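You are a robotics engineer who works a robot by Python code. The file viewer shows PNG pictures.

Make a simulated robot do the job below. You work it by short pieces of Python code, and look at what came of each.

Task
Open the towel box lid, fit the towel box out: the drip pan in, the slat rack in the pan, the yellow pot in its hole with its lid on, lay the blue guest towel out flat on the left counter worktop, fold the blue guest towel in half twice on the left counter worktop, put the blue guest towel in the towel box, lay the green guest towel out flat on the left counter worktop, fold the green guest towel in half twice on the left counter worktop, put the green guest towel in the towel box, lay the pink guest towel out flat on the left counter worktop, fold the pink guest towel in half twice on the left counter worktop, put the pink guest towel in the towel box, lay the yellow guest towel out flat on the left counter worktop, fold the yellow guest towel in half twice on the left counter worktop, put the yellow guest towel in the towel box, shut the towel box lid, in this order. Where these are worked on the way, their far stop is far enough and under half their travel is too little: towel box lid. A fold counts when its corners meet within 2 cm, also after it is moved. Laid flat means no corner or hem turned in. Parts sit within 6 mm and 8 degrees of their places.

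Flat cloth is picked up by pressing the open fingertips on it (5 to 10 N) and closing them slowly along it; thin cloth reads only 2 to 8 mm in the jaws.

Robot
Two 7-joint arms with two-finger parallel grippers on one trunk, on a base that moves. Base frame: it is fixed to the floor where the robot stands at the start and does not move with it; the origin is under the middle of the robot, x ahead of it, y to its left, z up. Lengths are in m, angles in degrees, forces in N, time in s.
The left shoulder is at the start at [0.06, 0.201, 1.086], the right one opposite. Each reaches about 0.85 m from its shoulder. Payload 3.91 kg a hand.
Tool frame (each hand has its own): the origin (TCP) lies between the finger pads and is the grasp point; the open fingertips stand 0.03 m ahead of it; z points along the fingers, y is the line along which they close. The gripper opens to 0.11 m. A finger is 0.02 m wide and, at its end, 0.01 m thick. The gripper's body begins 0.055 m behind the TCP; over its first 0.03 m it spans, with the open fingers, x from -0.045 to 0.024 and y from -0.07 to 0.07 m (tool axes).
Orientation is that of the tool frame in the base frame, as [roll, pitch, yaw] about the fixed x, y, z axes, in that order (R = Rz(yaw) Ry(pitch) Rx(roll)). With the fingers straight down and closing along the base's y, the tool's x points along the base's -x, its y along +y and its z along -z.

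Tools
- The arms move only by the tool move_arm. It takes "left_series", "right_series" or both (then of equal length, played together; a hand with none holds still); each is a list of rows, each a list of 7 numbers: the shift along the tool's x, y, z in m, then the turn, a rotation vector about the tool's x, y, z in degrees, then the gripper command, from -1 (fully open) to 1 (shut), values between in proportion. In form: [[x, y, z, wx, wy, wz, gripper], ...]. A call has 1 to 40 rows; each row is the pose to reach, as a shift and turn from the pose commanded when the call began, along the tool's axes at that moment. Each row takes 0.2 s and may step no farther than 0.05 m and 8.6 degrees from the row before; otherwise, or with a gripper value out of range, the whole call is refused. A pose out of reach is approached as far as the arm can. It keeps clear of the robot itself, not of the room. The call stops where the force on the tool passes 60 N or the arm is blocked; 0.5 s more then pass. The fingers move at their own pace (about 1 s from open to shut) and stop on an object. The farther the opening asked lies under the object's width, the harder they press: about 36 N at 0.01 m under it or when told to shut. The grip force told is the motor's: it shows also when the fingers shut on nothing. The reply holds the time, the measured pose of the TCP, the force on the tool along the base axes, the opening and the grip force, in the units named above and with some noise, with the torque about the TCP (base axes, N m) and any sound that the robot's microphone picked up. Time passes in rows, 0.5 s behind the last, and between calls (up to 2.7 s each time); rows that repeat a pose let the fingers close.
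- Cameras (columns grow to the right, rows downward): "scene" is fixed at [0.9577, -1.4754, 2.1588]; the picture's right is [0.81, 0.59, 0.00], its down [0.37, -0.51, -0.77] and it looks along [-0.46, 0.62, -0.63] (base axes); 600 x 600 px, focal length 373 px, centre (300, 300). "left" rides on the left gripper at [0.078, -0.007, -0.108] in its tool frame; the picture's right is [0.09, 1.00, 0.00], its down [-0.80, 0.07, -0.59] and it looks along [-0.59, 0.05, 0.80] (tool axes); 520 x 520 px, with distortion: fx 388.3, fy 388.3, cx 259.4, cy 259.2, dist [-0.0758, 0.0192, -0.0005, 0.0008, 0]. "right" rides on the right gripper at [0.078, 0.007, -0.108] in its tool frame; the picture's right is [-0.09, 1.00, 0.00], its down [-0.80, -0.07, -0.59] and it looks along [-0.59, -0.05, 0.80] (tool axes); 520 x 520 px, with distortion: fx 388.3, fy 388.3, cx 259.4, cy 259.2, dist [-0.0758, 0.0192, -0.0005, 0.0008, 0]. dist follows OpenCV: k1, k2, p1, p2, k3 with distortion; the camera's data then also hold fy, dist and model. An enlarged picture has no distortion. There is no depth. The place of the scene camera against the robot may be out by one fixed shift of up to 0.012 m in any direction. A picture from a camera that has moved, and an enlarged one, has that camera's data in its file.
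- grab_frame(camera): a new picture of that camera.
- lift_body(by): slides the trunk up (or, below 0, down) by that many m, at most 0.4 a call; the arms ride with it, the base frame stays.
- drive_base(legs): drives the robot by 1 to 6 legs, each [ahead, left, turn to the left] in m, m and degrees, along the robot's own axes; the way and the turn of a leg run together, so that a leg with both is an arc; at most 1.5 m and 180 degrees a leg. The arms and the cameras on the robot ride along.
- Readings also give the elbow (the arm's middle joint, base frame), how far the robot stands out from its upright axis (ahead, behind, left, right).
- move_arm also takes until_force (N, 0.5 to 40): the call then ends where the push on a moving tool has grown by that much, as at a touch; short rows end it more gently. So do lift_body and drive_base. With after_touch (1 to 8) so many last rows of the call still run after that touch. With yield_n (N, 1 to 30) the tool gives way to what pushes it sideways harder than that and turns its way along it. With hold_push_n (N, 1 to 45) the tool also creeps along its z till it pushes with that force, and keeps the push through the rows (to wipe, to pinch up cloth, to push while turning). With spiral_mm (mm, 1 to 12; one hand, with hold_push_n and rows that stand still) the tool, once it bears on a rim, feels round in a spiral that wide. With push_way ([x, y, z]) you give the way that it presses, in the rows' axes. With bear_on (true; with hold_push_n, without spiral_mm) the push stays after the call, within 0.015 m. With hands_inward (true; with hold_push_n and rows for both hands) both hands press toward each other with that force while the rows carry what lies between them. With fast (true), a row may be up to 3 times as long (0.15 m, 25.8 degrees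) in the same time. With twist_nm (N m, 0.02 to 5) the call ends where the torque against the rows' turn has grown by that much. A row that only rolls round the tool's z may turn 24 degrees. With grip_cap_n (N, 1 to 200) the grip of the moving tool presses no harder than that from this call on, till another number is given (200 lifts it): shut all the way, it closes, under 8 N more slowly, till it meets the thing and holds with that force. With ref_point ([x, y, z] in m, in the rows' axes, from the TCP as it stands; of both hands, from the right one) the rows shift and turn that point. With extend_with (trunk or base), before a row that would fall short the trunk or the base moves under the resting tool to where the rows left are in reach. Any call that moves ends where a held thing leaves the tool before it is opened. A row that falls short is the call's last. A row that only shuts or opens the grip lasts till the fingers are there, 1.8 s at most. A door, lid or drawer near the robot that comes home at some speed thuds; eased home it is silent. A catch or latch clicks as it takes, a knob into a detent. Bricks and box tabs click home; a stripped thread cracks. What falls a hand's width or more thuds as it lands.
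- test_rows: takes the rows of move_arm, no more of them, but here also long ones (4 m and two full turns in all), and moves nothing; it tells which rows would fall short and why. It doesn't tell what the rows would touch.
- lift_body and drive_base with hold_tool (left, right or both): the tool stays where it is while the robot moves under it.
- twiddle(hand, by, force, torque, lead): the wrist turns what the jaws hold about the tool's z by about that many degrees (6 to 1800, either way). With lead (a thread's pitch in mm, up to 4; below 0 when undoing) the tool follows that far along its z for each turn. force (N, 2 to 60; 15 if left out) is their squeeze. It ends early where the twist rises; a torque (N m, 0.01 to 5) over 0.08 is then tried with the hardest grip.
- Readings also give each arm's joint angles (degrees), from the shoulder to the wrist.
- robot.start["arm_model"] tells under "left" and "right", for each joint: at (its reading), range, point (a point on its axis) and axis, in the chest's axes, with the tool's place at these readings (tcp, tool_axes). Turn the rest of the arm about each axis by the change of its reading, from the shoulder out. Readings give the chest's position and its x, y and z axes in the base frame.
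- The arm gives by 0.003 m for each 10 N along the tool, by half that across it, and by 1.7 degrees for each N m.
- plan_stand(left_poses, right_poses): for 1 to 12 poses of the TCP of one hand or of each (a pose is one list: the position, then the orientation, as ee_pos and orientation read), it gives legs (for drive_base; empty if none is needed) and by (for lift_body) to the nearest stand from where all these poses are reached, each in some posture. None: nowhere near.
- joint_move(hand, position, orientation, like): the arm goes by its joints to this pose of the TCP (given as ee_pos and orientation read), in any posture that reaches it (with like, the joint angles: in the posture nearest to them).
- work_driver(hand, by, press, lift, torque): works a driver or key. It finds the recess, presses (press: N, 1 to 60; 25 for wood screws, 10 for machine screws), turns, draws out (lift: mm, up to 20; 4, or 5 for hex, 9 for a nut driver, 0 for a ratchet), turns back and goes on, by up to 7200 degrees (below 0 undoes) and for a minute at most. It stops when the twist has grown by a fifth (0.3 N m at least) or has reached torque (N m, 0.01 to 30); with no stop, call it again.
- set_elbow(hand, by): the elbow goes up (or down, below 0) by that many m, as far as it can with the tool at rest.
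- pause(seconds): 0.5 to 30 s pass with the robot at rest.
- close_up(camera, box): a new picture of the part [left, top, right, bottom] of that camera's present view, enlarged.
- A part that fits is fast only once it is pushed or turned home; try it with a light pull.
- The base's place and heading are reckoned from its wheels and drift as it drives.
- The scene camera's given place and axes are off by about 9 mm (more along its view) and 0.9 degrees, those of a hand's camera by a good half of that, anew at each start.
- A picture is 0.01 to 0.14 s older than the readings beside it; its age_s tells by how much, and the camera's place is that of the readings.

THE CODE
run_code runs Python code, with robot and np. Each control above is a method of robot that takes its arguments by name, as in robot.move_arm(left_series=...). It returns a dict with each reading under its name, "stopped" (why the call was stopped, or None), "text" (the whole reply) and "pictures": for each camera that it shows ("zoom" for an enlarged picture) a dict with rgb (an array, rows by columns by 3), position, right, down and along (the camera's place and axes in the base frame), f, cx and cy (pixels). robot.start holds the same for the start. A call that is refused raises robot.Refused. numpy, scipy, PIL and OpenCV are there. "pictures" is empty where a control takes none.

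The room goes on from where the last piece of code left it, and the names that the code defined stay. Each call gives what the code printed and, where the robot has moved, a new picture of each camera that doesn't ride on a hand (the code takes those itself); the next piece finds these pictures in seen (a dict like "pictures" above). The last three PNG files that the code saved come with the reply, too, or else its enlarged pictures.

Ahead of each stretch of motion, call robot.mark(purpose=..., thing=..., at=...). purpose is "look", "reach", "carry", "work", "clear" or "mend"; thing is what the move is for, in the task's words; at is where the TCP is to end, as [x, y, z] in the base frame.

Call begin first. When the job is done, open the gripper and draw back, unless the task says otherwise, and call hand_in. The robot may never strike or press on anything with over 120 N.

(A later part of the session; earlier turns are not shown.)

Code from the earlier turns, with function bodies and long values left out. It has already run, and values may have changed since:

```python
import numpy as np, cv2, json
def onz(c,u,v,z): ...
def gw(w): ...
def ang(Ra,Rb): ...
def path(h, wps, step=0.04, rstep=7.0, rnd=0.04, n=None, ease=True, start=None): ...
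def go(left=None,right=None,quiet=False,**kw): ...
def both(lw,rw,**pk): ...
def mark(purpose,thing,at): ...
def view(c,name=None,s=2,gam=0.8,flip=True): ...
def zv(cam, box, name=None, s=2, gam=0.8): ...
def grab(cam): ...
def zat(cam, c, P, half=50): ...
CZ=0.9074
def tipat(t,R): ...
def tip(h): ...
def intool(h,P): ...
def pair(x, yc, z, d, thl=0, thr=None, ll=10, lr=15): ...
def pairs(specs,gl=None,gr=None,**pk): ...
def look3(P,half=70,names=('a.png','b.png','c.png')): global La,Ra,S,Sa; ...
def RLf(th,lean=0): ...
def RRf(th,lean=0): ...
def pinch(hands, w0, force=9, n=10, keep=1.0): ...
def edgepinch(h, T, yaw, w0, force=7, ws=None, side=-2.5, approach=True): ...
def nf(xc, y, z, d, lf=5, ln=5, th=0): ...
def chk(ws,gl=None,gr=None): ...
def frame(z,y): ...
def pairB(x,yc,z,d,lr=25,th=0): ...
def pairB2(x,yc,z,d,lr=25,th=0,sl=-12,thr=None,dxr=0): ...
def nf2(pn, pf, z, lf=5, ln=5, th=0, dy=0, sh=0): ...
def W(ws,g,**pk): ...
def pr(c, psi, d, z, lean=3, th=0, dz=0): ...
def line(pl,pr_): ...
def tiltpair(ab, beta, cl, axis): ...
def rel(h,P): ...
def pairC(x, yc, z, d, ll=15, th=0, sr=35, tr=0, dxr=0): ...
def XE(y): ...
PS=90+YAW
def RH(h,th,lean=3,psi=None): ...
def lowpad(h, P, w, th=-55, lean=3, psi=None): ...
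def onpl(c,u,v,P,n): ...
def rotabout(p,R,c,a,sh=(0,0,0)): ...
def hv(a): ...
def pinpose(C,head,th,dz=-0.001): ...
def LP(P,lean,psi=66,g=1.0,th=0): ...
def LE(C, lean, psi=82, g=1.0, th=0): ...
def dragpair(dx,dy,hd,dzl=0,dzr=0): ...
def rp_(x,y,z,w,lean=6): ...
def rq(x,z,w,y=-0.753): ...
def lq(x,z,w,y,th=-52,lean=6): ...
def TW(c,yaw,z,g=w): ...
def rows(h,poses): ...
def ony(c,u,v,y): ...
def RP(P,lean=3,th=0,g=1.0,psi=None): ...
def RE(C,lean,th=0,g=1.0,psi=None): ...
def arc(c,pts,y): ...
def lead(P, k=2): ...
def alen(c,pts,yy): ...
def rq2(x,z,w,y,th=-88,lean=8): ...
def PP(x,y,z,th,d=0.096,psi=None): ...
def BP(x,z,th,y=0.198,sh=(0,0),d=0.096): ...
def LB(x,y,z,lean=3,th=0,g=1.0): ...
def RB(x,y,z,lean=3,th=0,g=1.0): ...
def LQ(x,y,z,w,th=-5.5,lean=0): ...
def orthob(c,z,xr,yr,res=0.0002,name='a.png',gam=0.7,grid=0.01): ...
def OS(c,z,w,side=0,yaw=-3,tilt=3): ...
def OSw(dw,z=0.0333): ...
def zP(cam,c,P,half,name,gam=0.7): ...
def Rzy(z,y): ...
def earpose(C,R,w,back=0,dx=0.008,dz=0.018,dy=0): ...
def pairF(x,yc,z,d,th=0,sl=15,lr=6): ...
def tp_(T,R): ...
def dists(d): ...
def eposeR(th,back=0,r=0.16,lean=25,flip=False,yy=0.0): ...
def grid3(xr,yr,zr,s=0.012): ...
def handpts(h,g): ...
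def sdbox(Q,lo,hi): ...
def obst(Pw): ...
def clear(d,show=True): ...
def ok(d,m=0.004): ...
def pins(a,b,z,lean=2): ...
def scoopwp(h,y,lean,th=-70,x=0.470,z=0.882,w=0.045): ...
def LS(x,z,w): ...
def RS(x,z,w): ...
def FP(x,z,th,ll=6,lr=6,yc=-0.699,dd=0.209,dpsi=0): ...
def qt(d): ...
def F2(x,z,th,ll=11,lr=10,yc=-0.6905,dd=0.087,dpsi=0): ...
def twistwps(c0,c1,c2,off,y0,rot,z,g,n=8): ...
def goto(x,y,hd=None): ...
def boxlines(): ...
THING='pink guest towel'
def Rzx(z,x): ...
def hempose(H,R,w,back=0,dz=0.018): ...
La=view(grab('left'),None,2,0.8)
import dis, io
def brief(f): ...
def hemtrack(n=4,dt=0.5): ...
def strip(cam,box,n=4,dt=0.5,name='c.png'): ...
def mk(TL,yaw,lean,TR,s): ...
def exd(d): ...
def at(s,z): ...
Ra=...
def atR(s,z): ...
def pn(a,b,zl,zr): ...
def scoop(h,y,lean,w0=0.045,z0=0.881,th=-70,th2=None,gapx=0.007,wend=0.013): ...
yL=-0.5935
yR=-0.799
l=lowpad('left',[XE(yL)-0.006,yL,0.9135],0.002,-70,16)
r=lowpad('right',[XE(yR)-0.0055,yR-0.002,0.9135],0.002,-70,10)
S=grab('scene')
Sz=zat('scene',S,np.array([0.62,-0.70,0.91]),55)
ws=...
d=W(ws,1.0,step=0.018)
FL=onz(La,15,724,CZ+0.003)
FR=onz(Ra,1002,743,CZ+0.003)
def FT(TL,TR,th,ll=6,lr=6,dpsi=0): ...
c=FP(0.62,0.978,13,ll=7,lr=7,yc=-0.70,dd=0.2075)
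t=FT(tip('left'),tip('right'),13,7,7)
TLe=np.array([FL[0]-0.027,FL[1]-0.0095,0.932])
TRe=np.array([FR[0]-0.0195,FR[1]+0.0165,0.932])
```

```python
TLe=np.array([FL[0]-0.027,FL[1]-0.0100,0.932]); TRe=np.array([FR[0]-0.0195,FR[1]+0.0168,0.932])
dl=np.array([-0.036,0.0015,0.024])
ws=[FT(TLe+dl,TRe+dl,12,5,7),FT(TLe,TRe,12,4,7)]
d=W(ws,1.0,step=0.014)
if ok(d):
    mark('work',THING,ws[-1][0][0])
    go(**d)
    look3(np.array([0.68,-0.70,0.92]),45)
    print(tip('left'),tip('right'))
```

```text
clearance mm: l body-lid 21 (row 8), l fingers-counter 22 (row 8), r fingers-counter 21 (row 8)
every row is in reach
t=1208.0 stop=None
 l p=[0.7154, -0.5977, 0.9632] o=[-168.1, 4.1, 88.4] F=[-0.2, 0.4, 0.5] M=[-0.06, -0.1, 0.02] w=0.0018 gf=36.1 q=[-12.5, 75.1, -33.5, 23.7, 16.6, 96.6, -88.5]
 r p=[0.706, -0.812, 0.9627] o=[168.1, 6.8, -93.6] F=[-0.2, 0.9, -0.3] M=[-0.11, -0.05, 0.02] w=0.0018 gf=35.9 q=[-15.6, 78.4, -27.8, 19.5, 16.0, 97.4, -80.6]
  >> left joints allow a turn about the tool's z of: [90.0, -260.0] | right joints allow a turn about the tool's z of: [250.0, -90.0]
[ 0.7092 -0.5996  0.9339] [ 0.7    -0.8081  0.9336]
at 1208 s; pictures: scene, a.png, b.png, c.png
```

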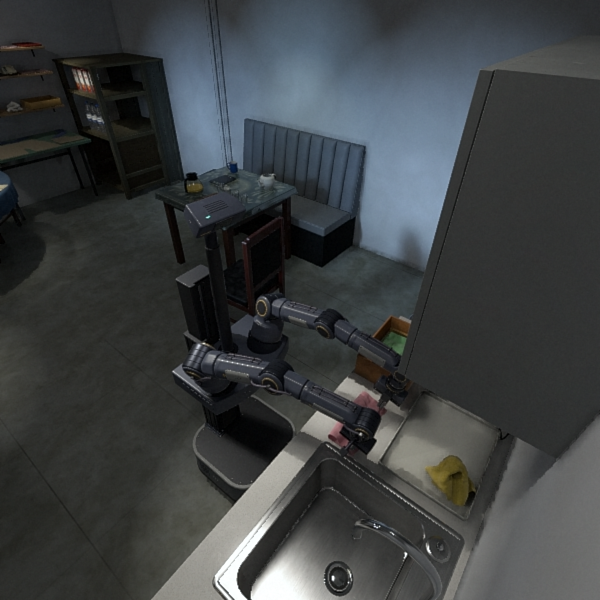

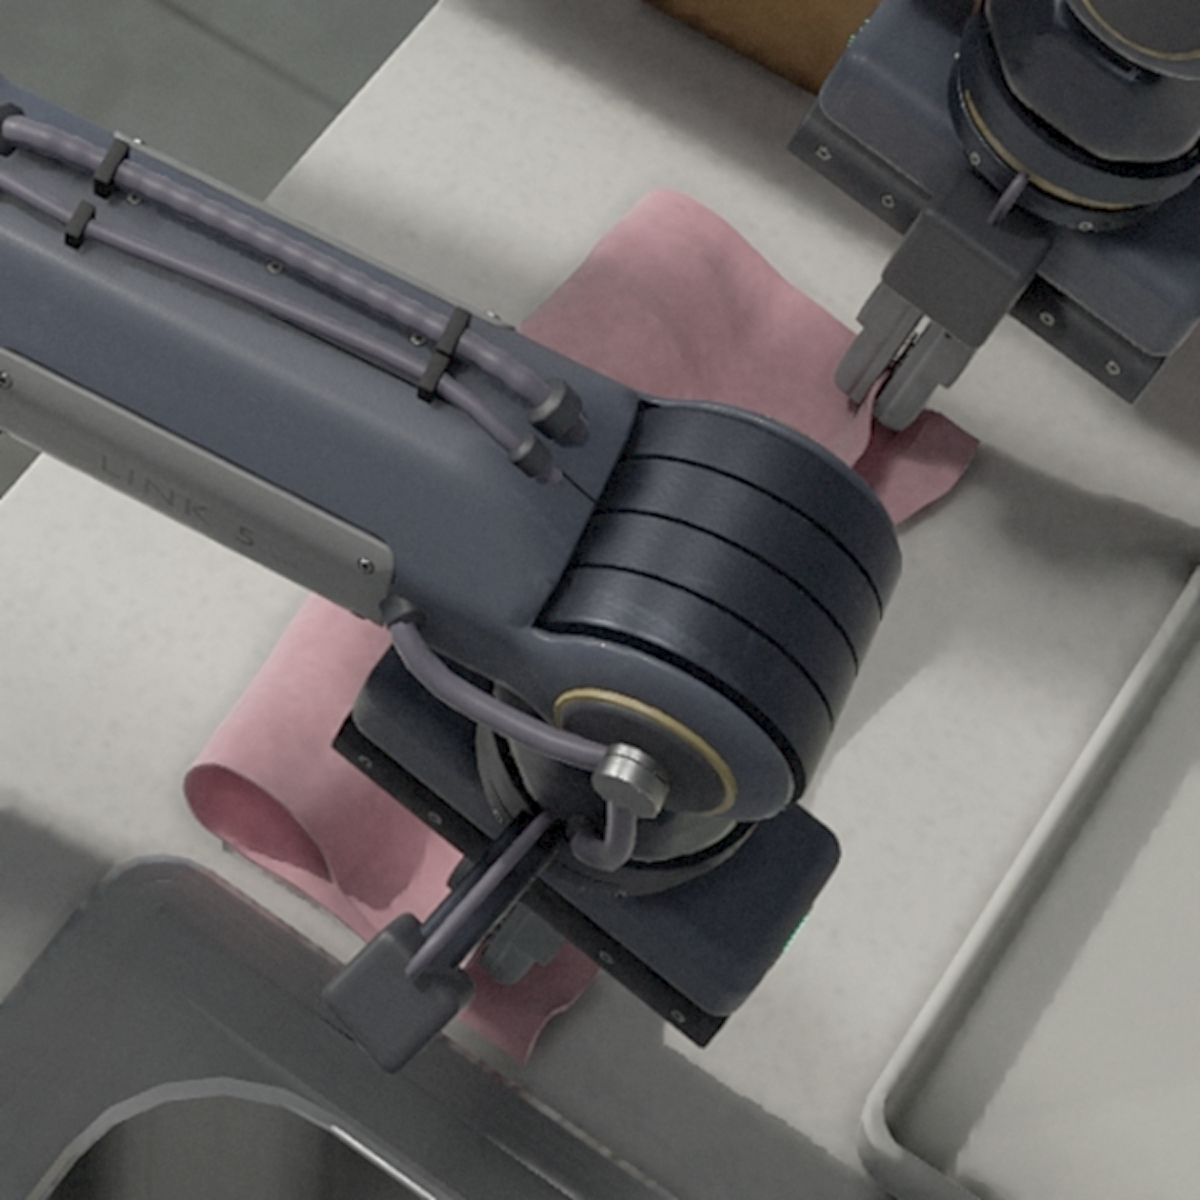

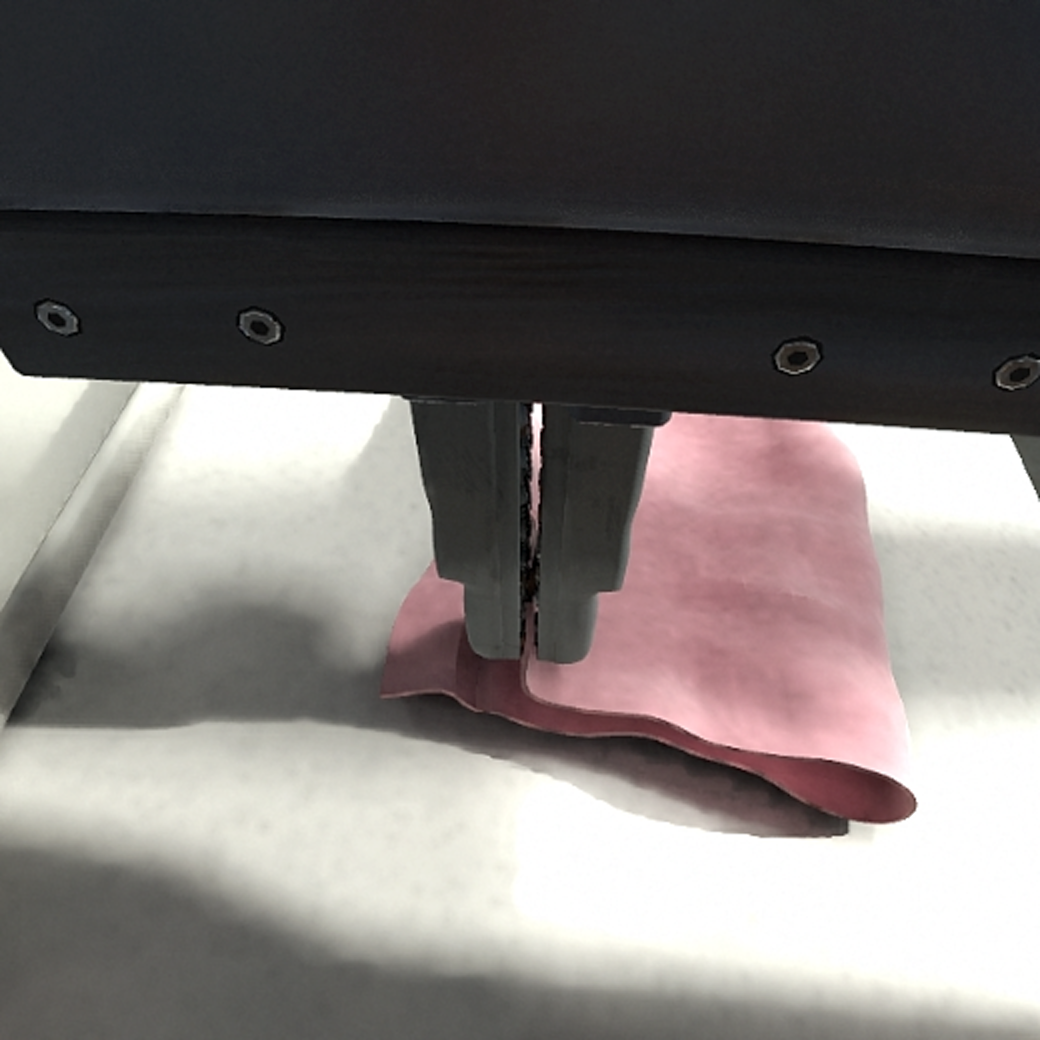

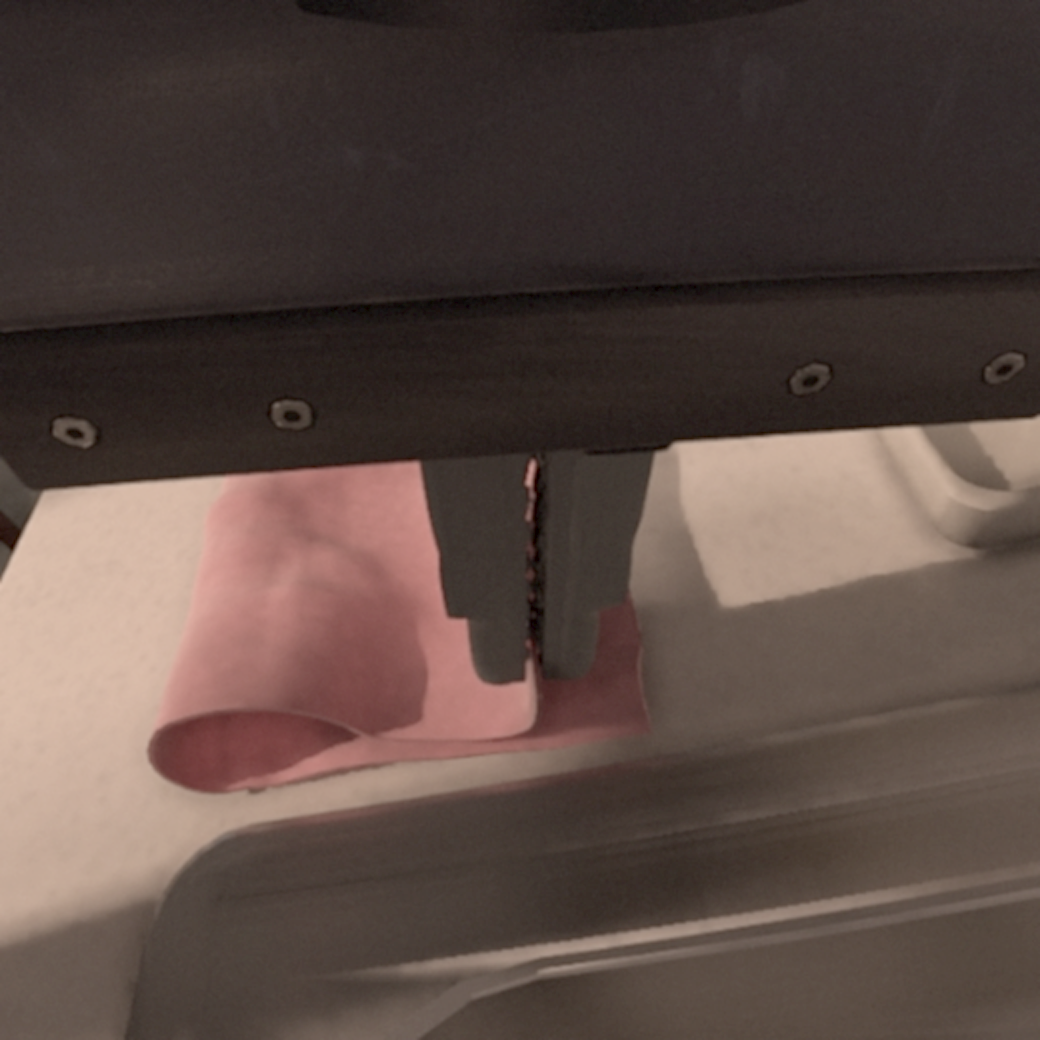

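```python
A=zv('right',(330,560,690,920),'a.png',2,0.7)
B=zv('left',(360,540,720,900),'b.png',2,0.7)
print('L low',alen(La,[(690,745),(640,735),(560,735),(480,712),(440,692),(380,697)],-0.588))
print('L up',alen(La,[(690,735),(650,716),(570,708),(532,697),(522,680),(525,660)],-0.589))
print('R low',alen(Ra,[(400,762),(520,750),(650,731)],-0.822))
print('R up',alen(Ra,[(400,741),(480,738),(520,733),(535,718),(537,680),(532,655)],-0.823))
print(onz(La,380,697,CZ+0.003),onz(Ra,650,731,CZ+0.002))
```

```text
L low (np.float64(0.07613191566480378), np.float64(0.07077509414036132), array([0.6663, 0.9101]), array([0.737, 0.913]))
L up (np.float64(0.05624972000359226), np.float64(0.04873125325724364), array([0.6674, 0.9131]), array([0.7107, 0.9356]))
R low (np.float64(0.05392145733949969), np.float64(0.053876406706748405), array([0.6677, 0.9216]), array([0.7203, 0.9103]))
R up (np.float64(0.05297300043098646), np.float64(0.03663641302539267), array([0.6712, 0.9318]), array([0.7025, 0.9508]))
[ 0.737  -0.5892  0.9104] [ 0.7204 -0.8216  0.9094]
at 1208 s; pictures: a.png, b.png
```

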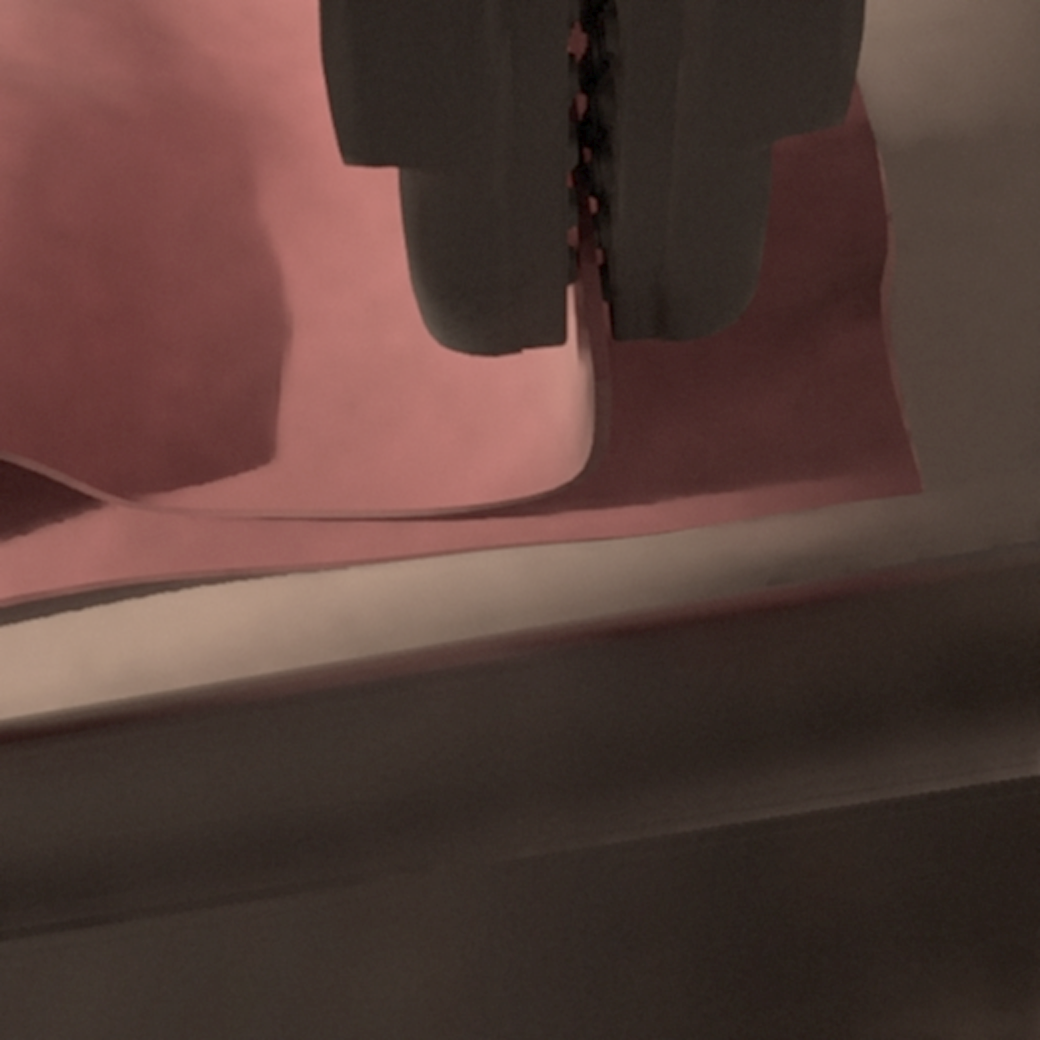

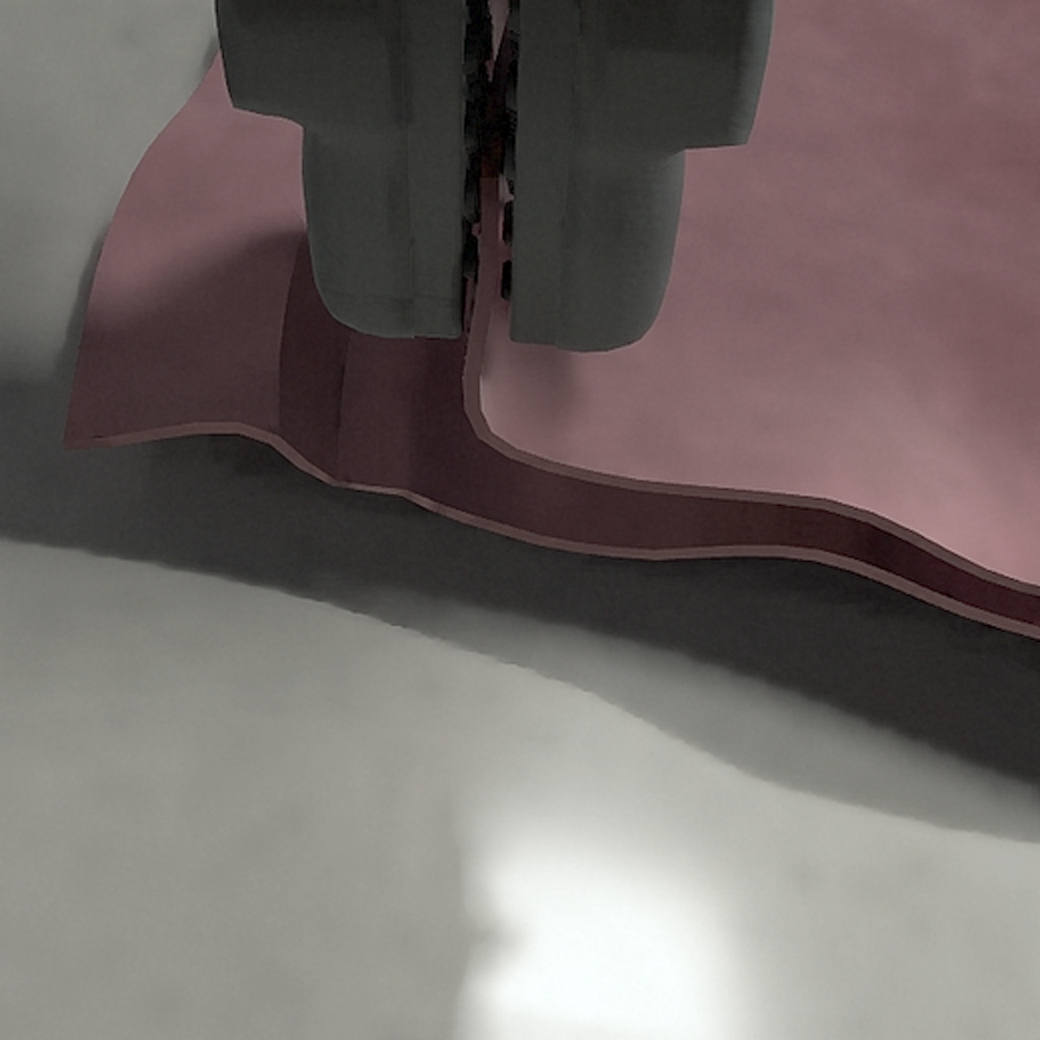

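```python
g=gw(0.028)
a=FT(TLe+[0.001,0,0],TRe+[0.0015,0,0],12,4,7)
go(left=[(a[0][0],a[0][1],g)]*4,right=[(a[1][0],a[1][1],g)]*4)
ws=[FT(TLe+[0.002,0,0.022],TRe+[0.002,0,0.022],9,3,6),FT(TLe+[-0.012,-0.012,0.06],TRe+[-0.012,0.005,0.06],0,0,4)]
d=W(ws,g,step=0.02)
if ok(d):
    mark('clear',THING,ws[-1][0][0])
    go(**d)
    look3(np.array([0.68,-0.70,0.92]),45)
```

```text
t=1209.0 stop=None
 l p=[0.716, -0.5978, 0.9627] o=[-168.0, 4.0, 88.4] F=[-0.2, 0.4, 0.8] M=[-0.05, -0.06, 0.03] w=0.0281 gf=0.0 q=[-12.3, 75.5, -33.5, 23.0, 16.7, 97.0, -88.4]
 r p=[0.7069, -0.8114, 0.9621] o=[168.0, 6.8, -93.6] F=[0.0, 0.9, -0.1] M=[-0.11, 0.01, 0.02] w=0.0277 gf=0.1 q=[-15.3, 79.0, -27.8, 18.2, 16.1, 98.0, -80.4]
  >> left joints allow a turn about the tool's z of: [80.0, -260.0] | right joints allow a turn about the tool's z of: [250.0, -90.0]
clearance mm: l body-lid 25 (row 0)
every row is in reach
t=1211.3 stop=None
 l p=[0.697, -0.6115, 1.0235] o=[179.8, 0.0, 87.7] F=[0.0, 0.3, 0.6] M=[-0.05, -0.01, 0.0] w=0.0281 gf=0.0 q=[-26.7, 60.4, -39.5, 49.1, 13.8, 78.7, -89.1]
 r p=[0.6877, -0.8049, 1.0238] o=[-179.6, 4.1, -92.2] F=[-0.1, 0.7, -0.3] M=[-0.11, 0.01, -0.02] w=0.0277 gf=0.0 q=[-28.4, 61.7, -33.4, 47.0, 13.5, 78.6, -82.6]
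  >> left joints allow a turn about the tool's z of: [90.0, -280.0] | right joints allow a turn about the tool's z of: [270.0, -100.0]
at 1211 s; pictures: scene, a.png, b.png, c.png
```

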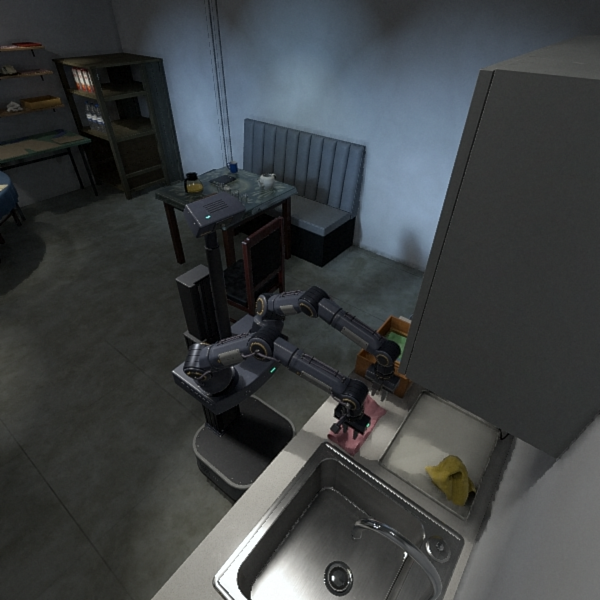

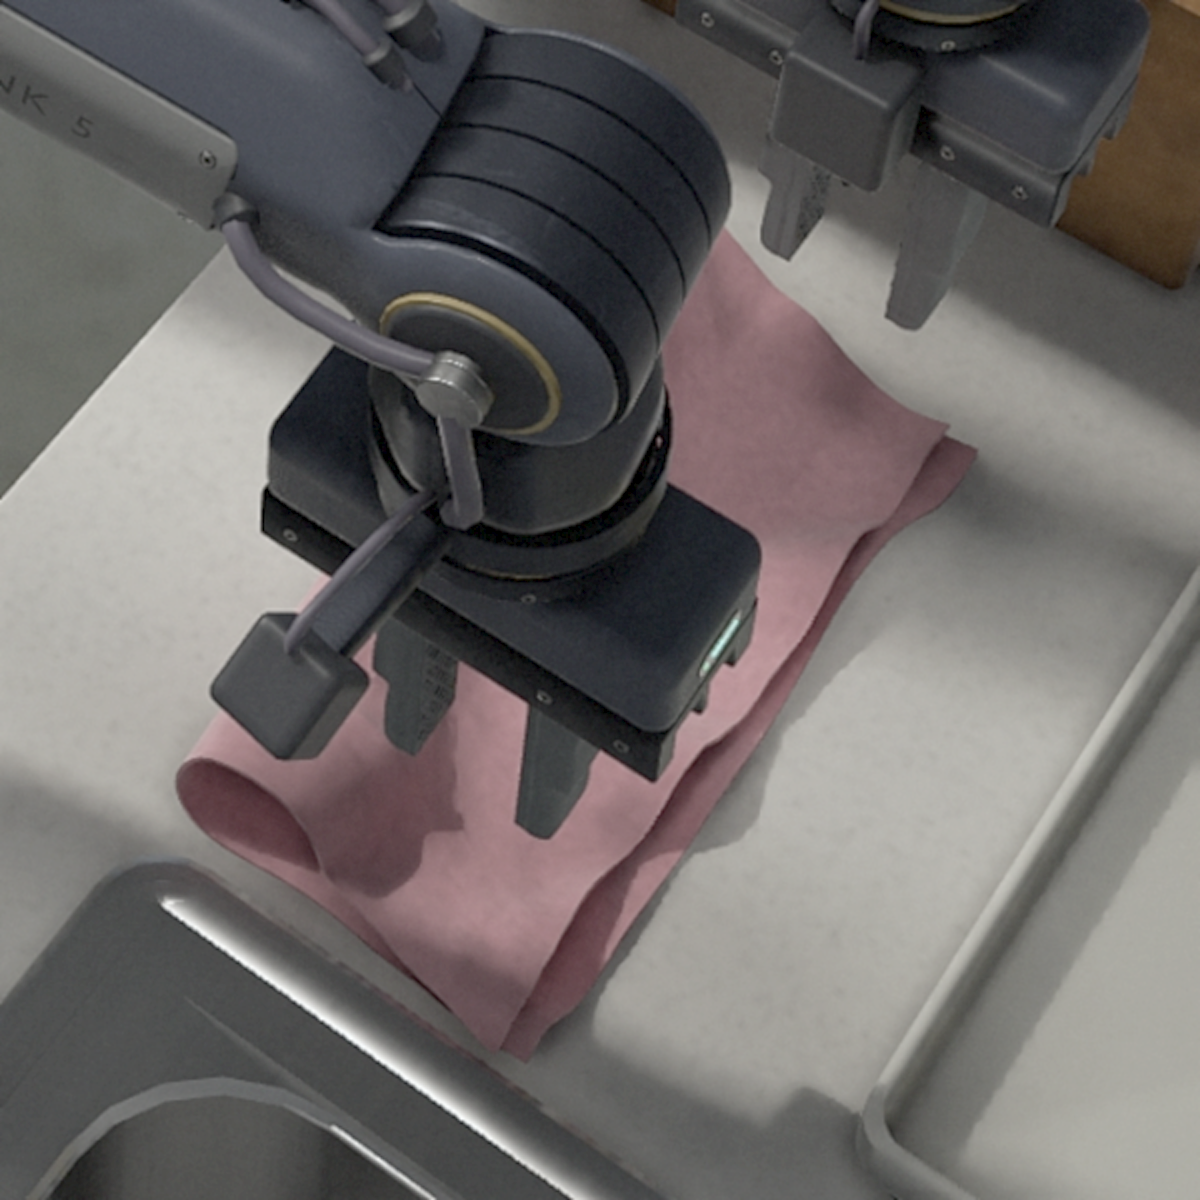

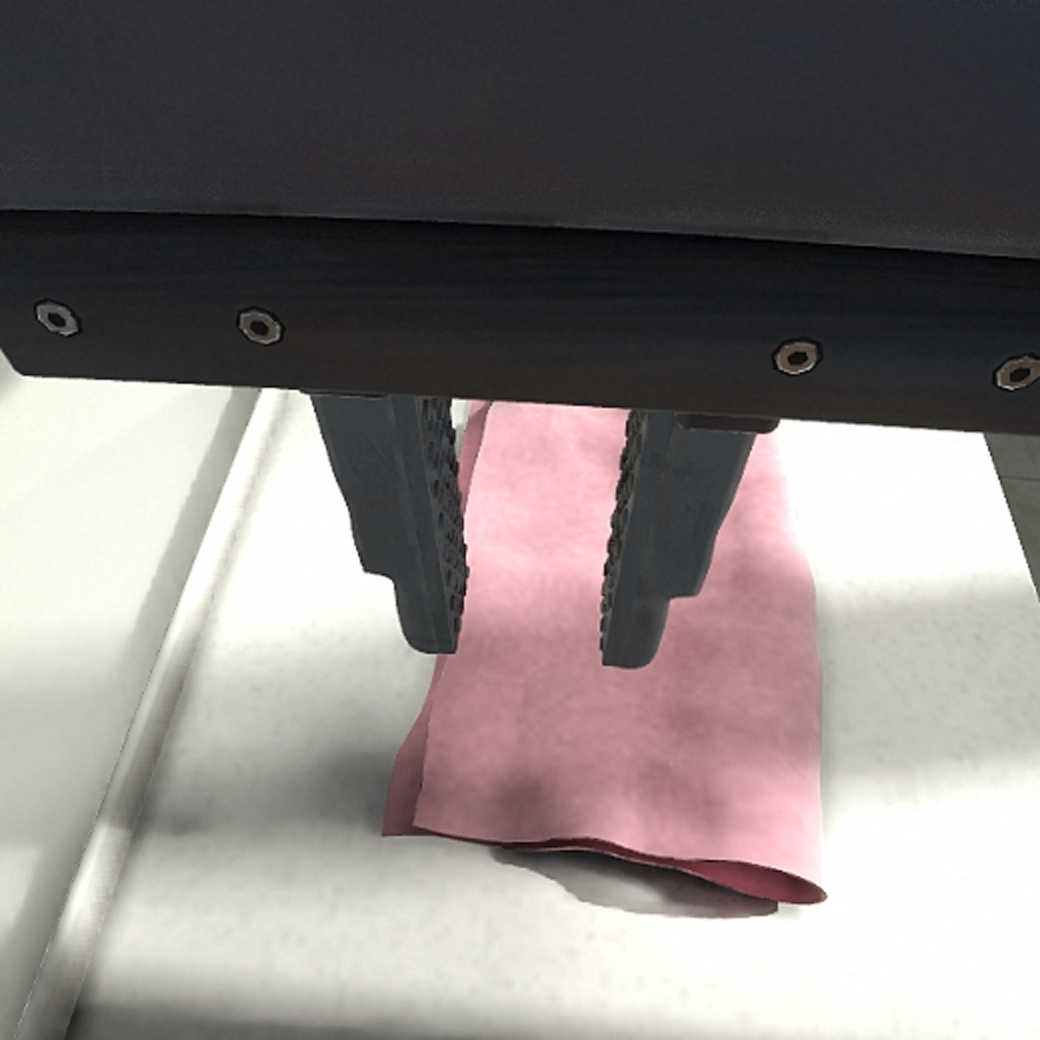

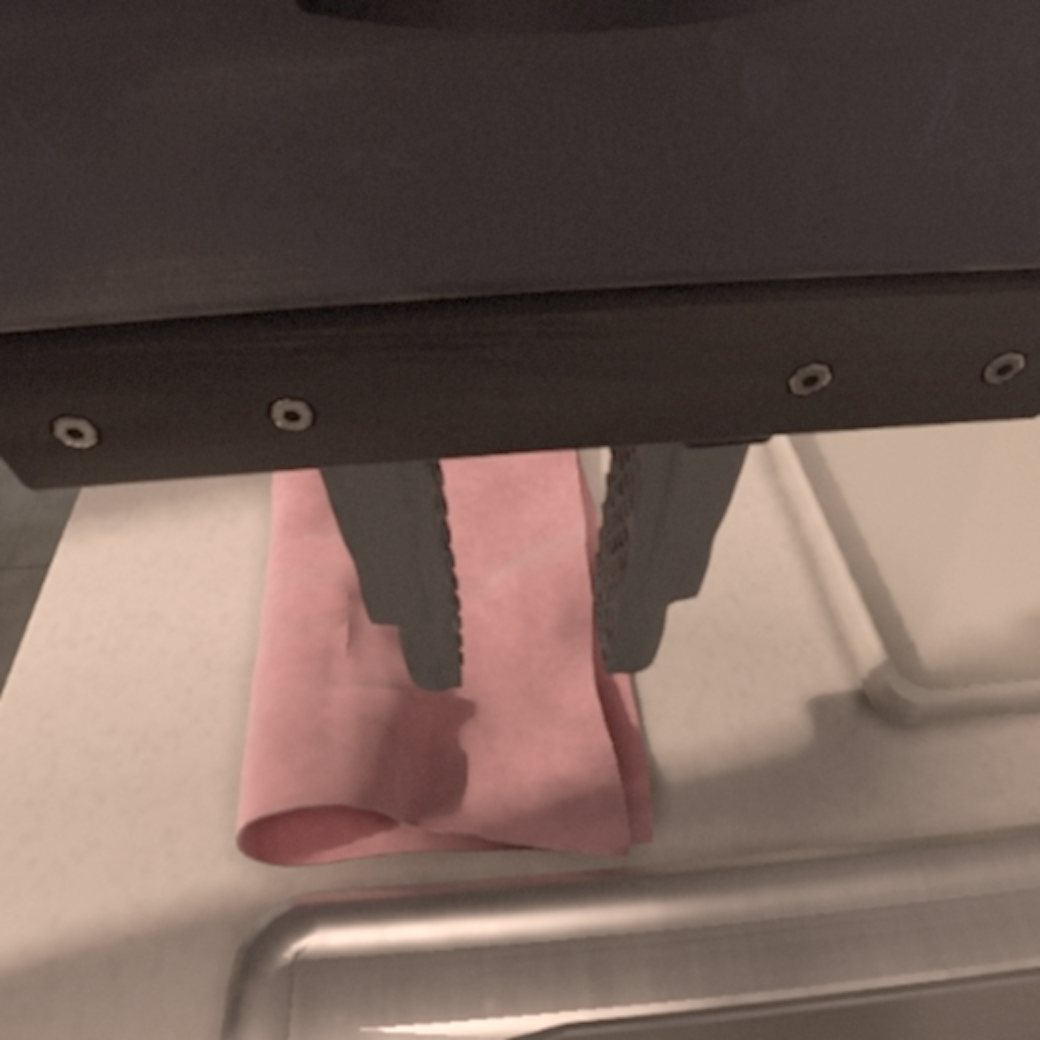

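```python
a=onz(La,382,835,CZ+0.002); b=onz(La,414,825,CZ+0.006); c=onz(Ra,652,841,CZ+0.002); e=onz(Ra,629,853,CZ+0.006)
fl=onz(La,828,897,CZ+0.008); fr=onz(Ra,237,838,CZ+0.012)
print(a,b,np.linalg.norm(a-b)); print(c,e,np.linalg.norm(c-e)); print(fl,fr)
ctr=(a+b+c+e)/8+(fl+fr)/4; print(ctr)
print('axis',np.degrees(np.arctan2(*(((a+b)/2+fl)/2-((c+e)/2+fr)/2)[[1,0]])))
dis.dis(twistwps)
```

```text
[ 0.7371 -0.5877  0.9094] [ 0.7279 -0.5899  0.9134] 0.010250340830877743
[ 0.7211 -0.8207  0.9094] [ 0.7133 -0.8242  0.9134] 0.009473977738293499
[ 0.617  -0.575   0.9154] [ 0.6074 -0.8087  0.9194]
[ 0.6685 -0.6987  0.9144]
axis 86.94284992687113
  1           RESUME                   0

  2           BUILD_LIST               0
              STORE_FAST               9 (out)

  3           LOAD_GLOBAL              0 (np)
              LOAD_ATTR                3 (linspace + NULL|self)
              LOAD_CONST               1 (0)
              LOAD_CONST               2 (1)
              LOAD_FAST                8 (n)
              LOAD_CONST               2 (1)
              BINARY_OP                0 (+)
              CALL                     3
              LOAD_CONST               2 (1)
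              LOAD_CONST               0 (None)
              BINARY_SLICE
              GET_ITER
      L1:     FOR_ITER               167 (to L2)
              STORE_FAST              10 (t)

  4           LOAD_CONST               2 (1)
              LOAD_FAST               10 (t)
              BINARY_OP               10 (-)
              LOAD_CONST               3 (2)
              BINARY_OP                8 (**)
              LOAD_GLOBAL              0 (np)
              LOAD_ATTR                5 (array + NULL|self)
              LOAD_FAST                0 (c0)
              CALL                     1
              BINARY_OP                5 (*)
              LOAD_CONST               3 (2)
              LOAD_FAST               10 (t)
              BINARY_OP                5 (*)
              LOAD_CONST               2 (1)
              LOAD_FAST               10 (t)
              BINARY_OP               10 (-)
              BINARY_OP                5 (*)
              LOAD_GLOBAL              0 (np)
              LOAD_ATTR                5 (array + NULL|self)
              LOAD_FAST                1 (c1)
              CALL                     1
              BINARY_OP                5 (*)
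              BINARY_OP                0 (+)
              LOAD_FAST_LOAD_FAST    170 (t, t)
              BINARY_OP                5 (*)
              LOAD_GLOBAL              0 (np)
              LOAD_ATTR                5 (array + NULL|self)
              LOAD_FAST                2 (c2)
              CALL                     1
              BINARY_OP                5 (*)
              BINARY_OP                0 (+)
              STORE_FAST              11 (c)

  5           LOAD_FAST               11 (c)
              LOAD_GLOBAL              7 (Rz + NULL)
              LOAD_FAST_LOAD_FAST     90 (rot, t)
              BINARY_OP                5 (*)
              CALL                     1
              LOAD_GLOBAL              0 (np)
              LOAD_ATTR                8 (r_)
              LOAD_FAST                3 (off)
              LOAD_CONST               1 (0)
              BUILD_TUPLE              2
              BINARY_SUBSCR
              BINARY_OP                4 (@)
              LOAD_CONST               0 (None)
              LOAD_CONST               3 (2)
              BINARY_SLICE
              BINARY_OP                0 (+)
              STORE_FAST              12 (f)

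  6           LOAD_FAST                9 (out)
              LOAD_ATTR               11 (append + NULL|self)
              LOAD_GLOBAL             13 (TW + NULL)
              LOAD_FAST_LOAD_FAST    196 (f, y0)
              LOAD_FAST_LOAD_FAST     90 (rot, t)
              BINARY_OP                5 (*)
              BINARY_OP                0 (+)
              LOAD_FAST_LOAD_FAST    103 (z, g)
              CALL                     4
              CALL                     1
              POP_TOP
              JUMP_BACKWARD          169 (to L1)

  3   L2:     END_FOR
              POP_TOP

  7           LOAD_FAST                9 (out)
              RETURN_VALUE
at 1211 s; pictures: none, as the robot has not moved
```

```python
c0=np.array([0.670,-0.699]); G98=gw(0.098)
lw=[TW([0.672,-0.64],-110,0.995,gw(0.05)),TW([0.668,-0.68],-150,0.975,G98),TW(c0,-183,0.935,G98),TW(c0,-183,0.918,G98)]
rw=[RP([0.60,-0.83,1.0],12,th=-12,g=gw(0.045)),lowpad('right',[0.50,-0.81,0.955],0.045,-38,18),lowpad('right',[0.462,-0.78,0.905],0.045,-62,17),lowpad('right',[0.46,-0.745,0.884],0.045,-70,16)]
d=both(lw,rw,step=0.03)
print(len(d['left']))
if ok(d):
    mark('reach',THING,lw[-1][0])
    go(**d)
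    w=TW(c0,-183,0.9103,G98)
    go(left=[TW(c0,-183,0.913,G98),w,w]); print(tip('left'))
    look3(np.array([0.66,-0.70,0.92]),45)
```

```text
15
clearance mm: l fingers-counter 11 (row 14)
every row is in reach
t=1214.8 stop=None
 l p=[0.6686, -0.6993, 0.9487] o=[-179.9, -0.2, -2.9] F=[0.3, 0.4, 0.8] M=[-0.06, 0.03, 0.01] w=0.0979 gf=0.1 q=[-27.1, 63.6, -20.7, 56.5, -1.0, 67.2, -163.8]
 r p=[0.4381, -0.7528, 0.916] o=[-109.1, 5.4, -77.0] F=[1.0, 0.5, -0.9] M=[-0.01, -0.04, -0.06] w=0.0439 gf=0.0 q=[-31.8, 67.3, -0.4, 143.0, 20.5, -94.6, -93.8]
  >> left joints allow a turn about the tool's z of: [20.0, -190.0] | right joints allow a turn about the tool's z of: [360.0, -130.0]
t=1215.5 stop=None
 l p=[0.6687, -0.6994, 0.9422] o=[-180.0, -0.2, -2.8] F=[0.4, 0.3, 3.0] M=[-0.06, 0.0, 0.03] w=0.0979 gf=0.2 q=[-26.9, 64.1, -20.5, 56.7, -1.0, 66.4, -163.7]
  >> left joints allow a turn about the tool's z of: [20.0, -180.0]
[ 0.6688 -0.6994  0.9122]
at 1216 s; pictures: scene, a.png, b.png, c.png
```

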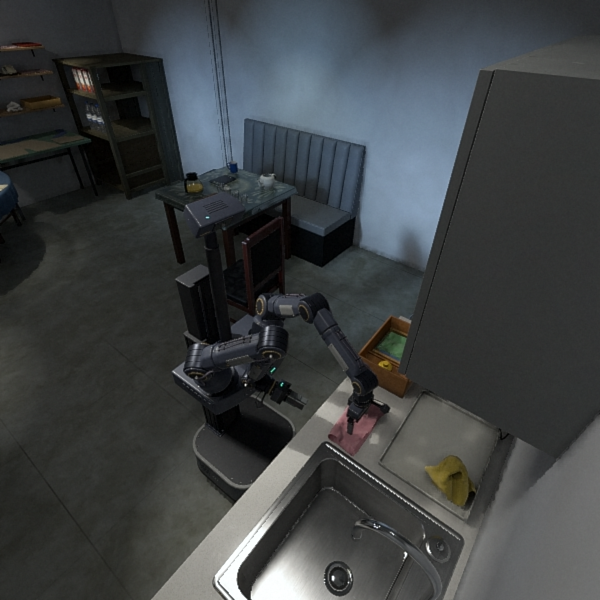

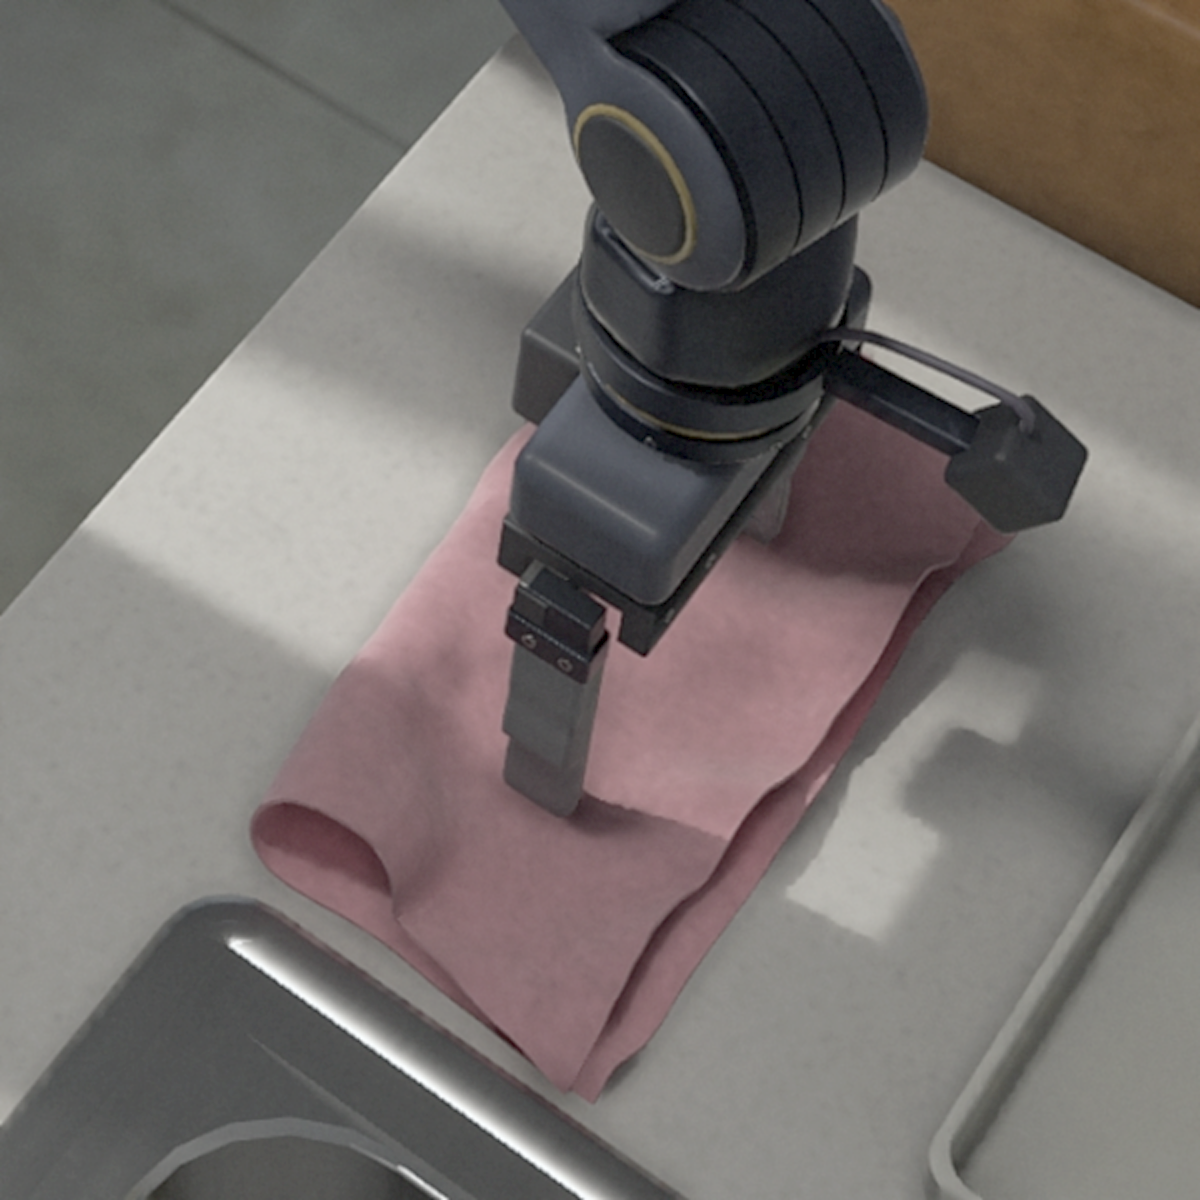

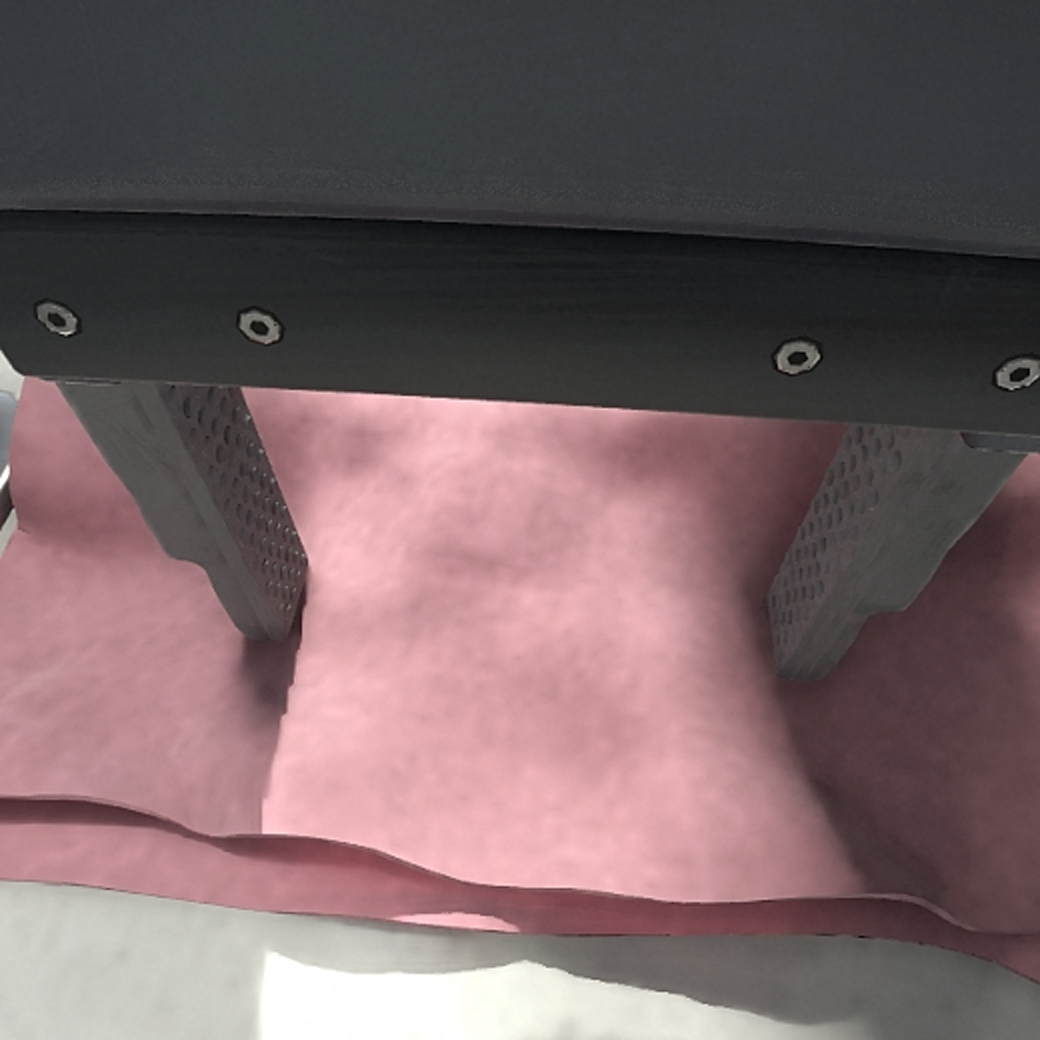

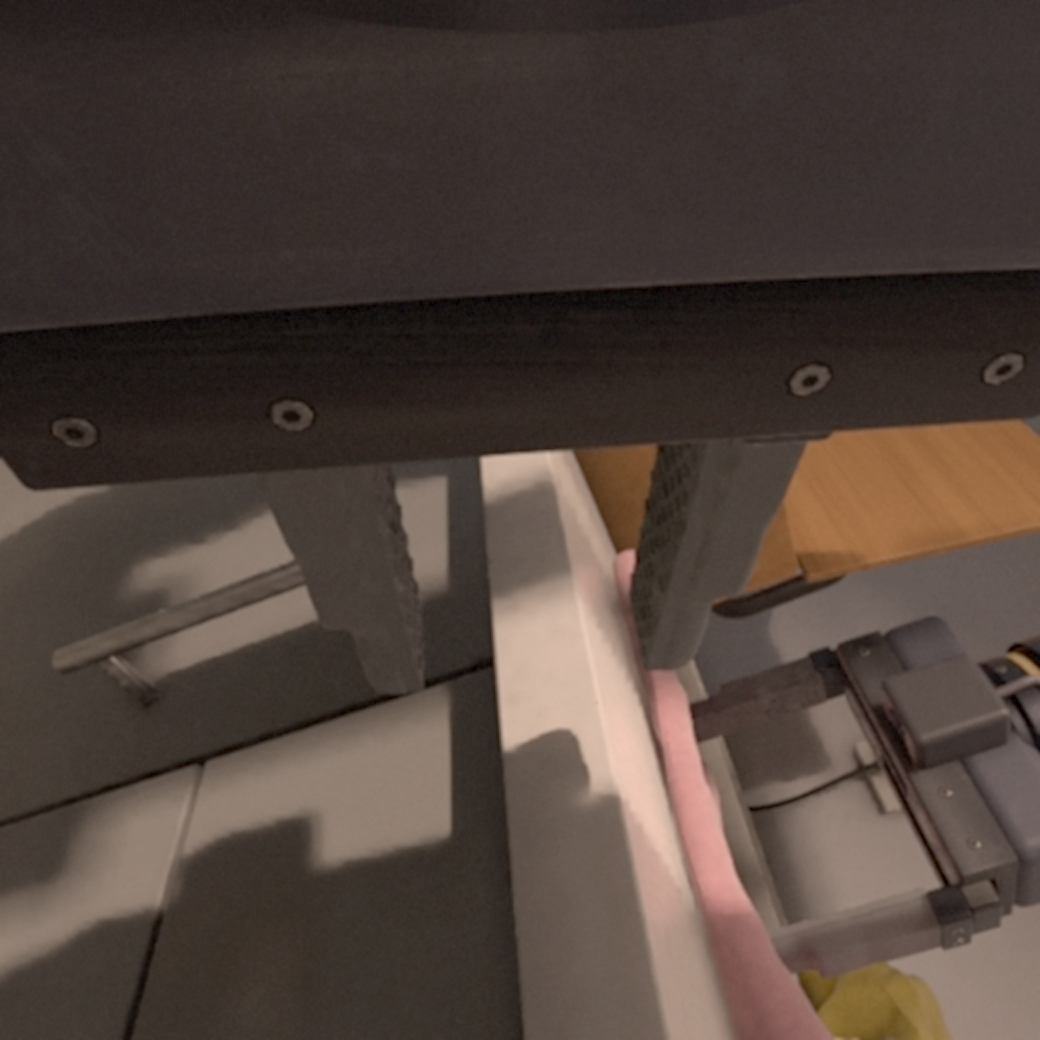

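```python
z=0.9096
lw=[TW([0.670,-0.699],-183,z,G98),TW([0.666,-0.688],-175,z,G98),TW([0.659,-0.681],-155,z,G98),TW([0.646,-0.682],-125,z,G98),TW([0.628,-0.689],-102,z,G98),TW([0.613,-0.695],-91,z,G98)]
P=path('left',lw,step=0.012,rstep=6)
print(len(P))
if ok({'left':P},-0.001):
    mark('work',THING,lw[-1][0])
    go(left=P); print(tip('left'))
    look3(np.array([0.60,-0.70,0.92]),45)
```

```text
17
clearance mm: l fingers-counter 2 (row 1)
every row is in reach
t=1219.3 stop=None
 l p=[0.6128, -0.6949, 0.9421] o=[179.9, -0.2, 88.7] F=[1.1, 0.7, 5.2] M=[-0.05, 0.03, -0.03] w=0.0979 gf=0.1 q=[-41.5, 61.4, -40.7, 74.1, 18.2, 59.5, -82.6]
  >> left joints allow a turn about the tool's z of: [130.0, -100.0]
[ 0.6129 -0.6948  0.9121]
at 1219 s; pictures: scene, a.png, b.png, c.png
```

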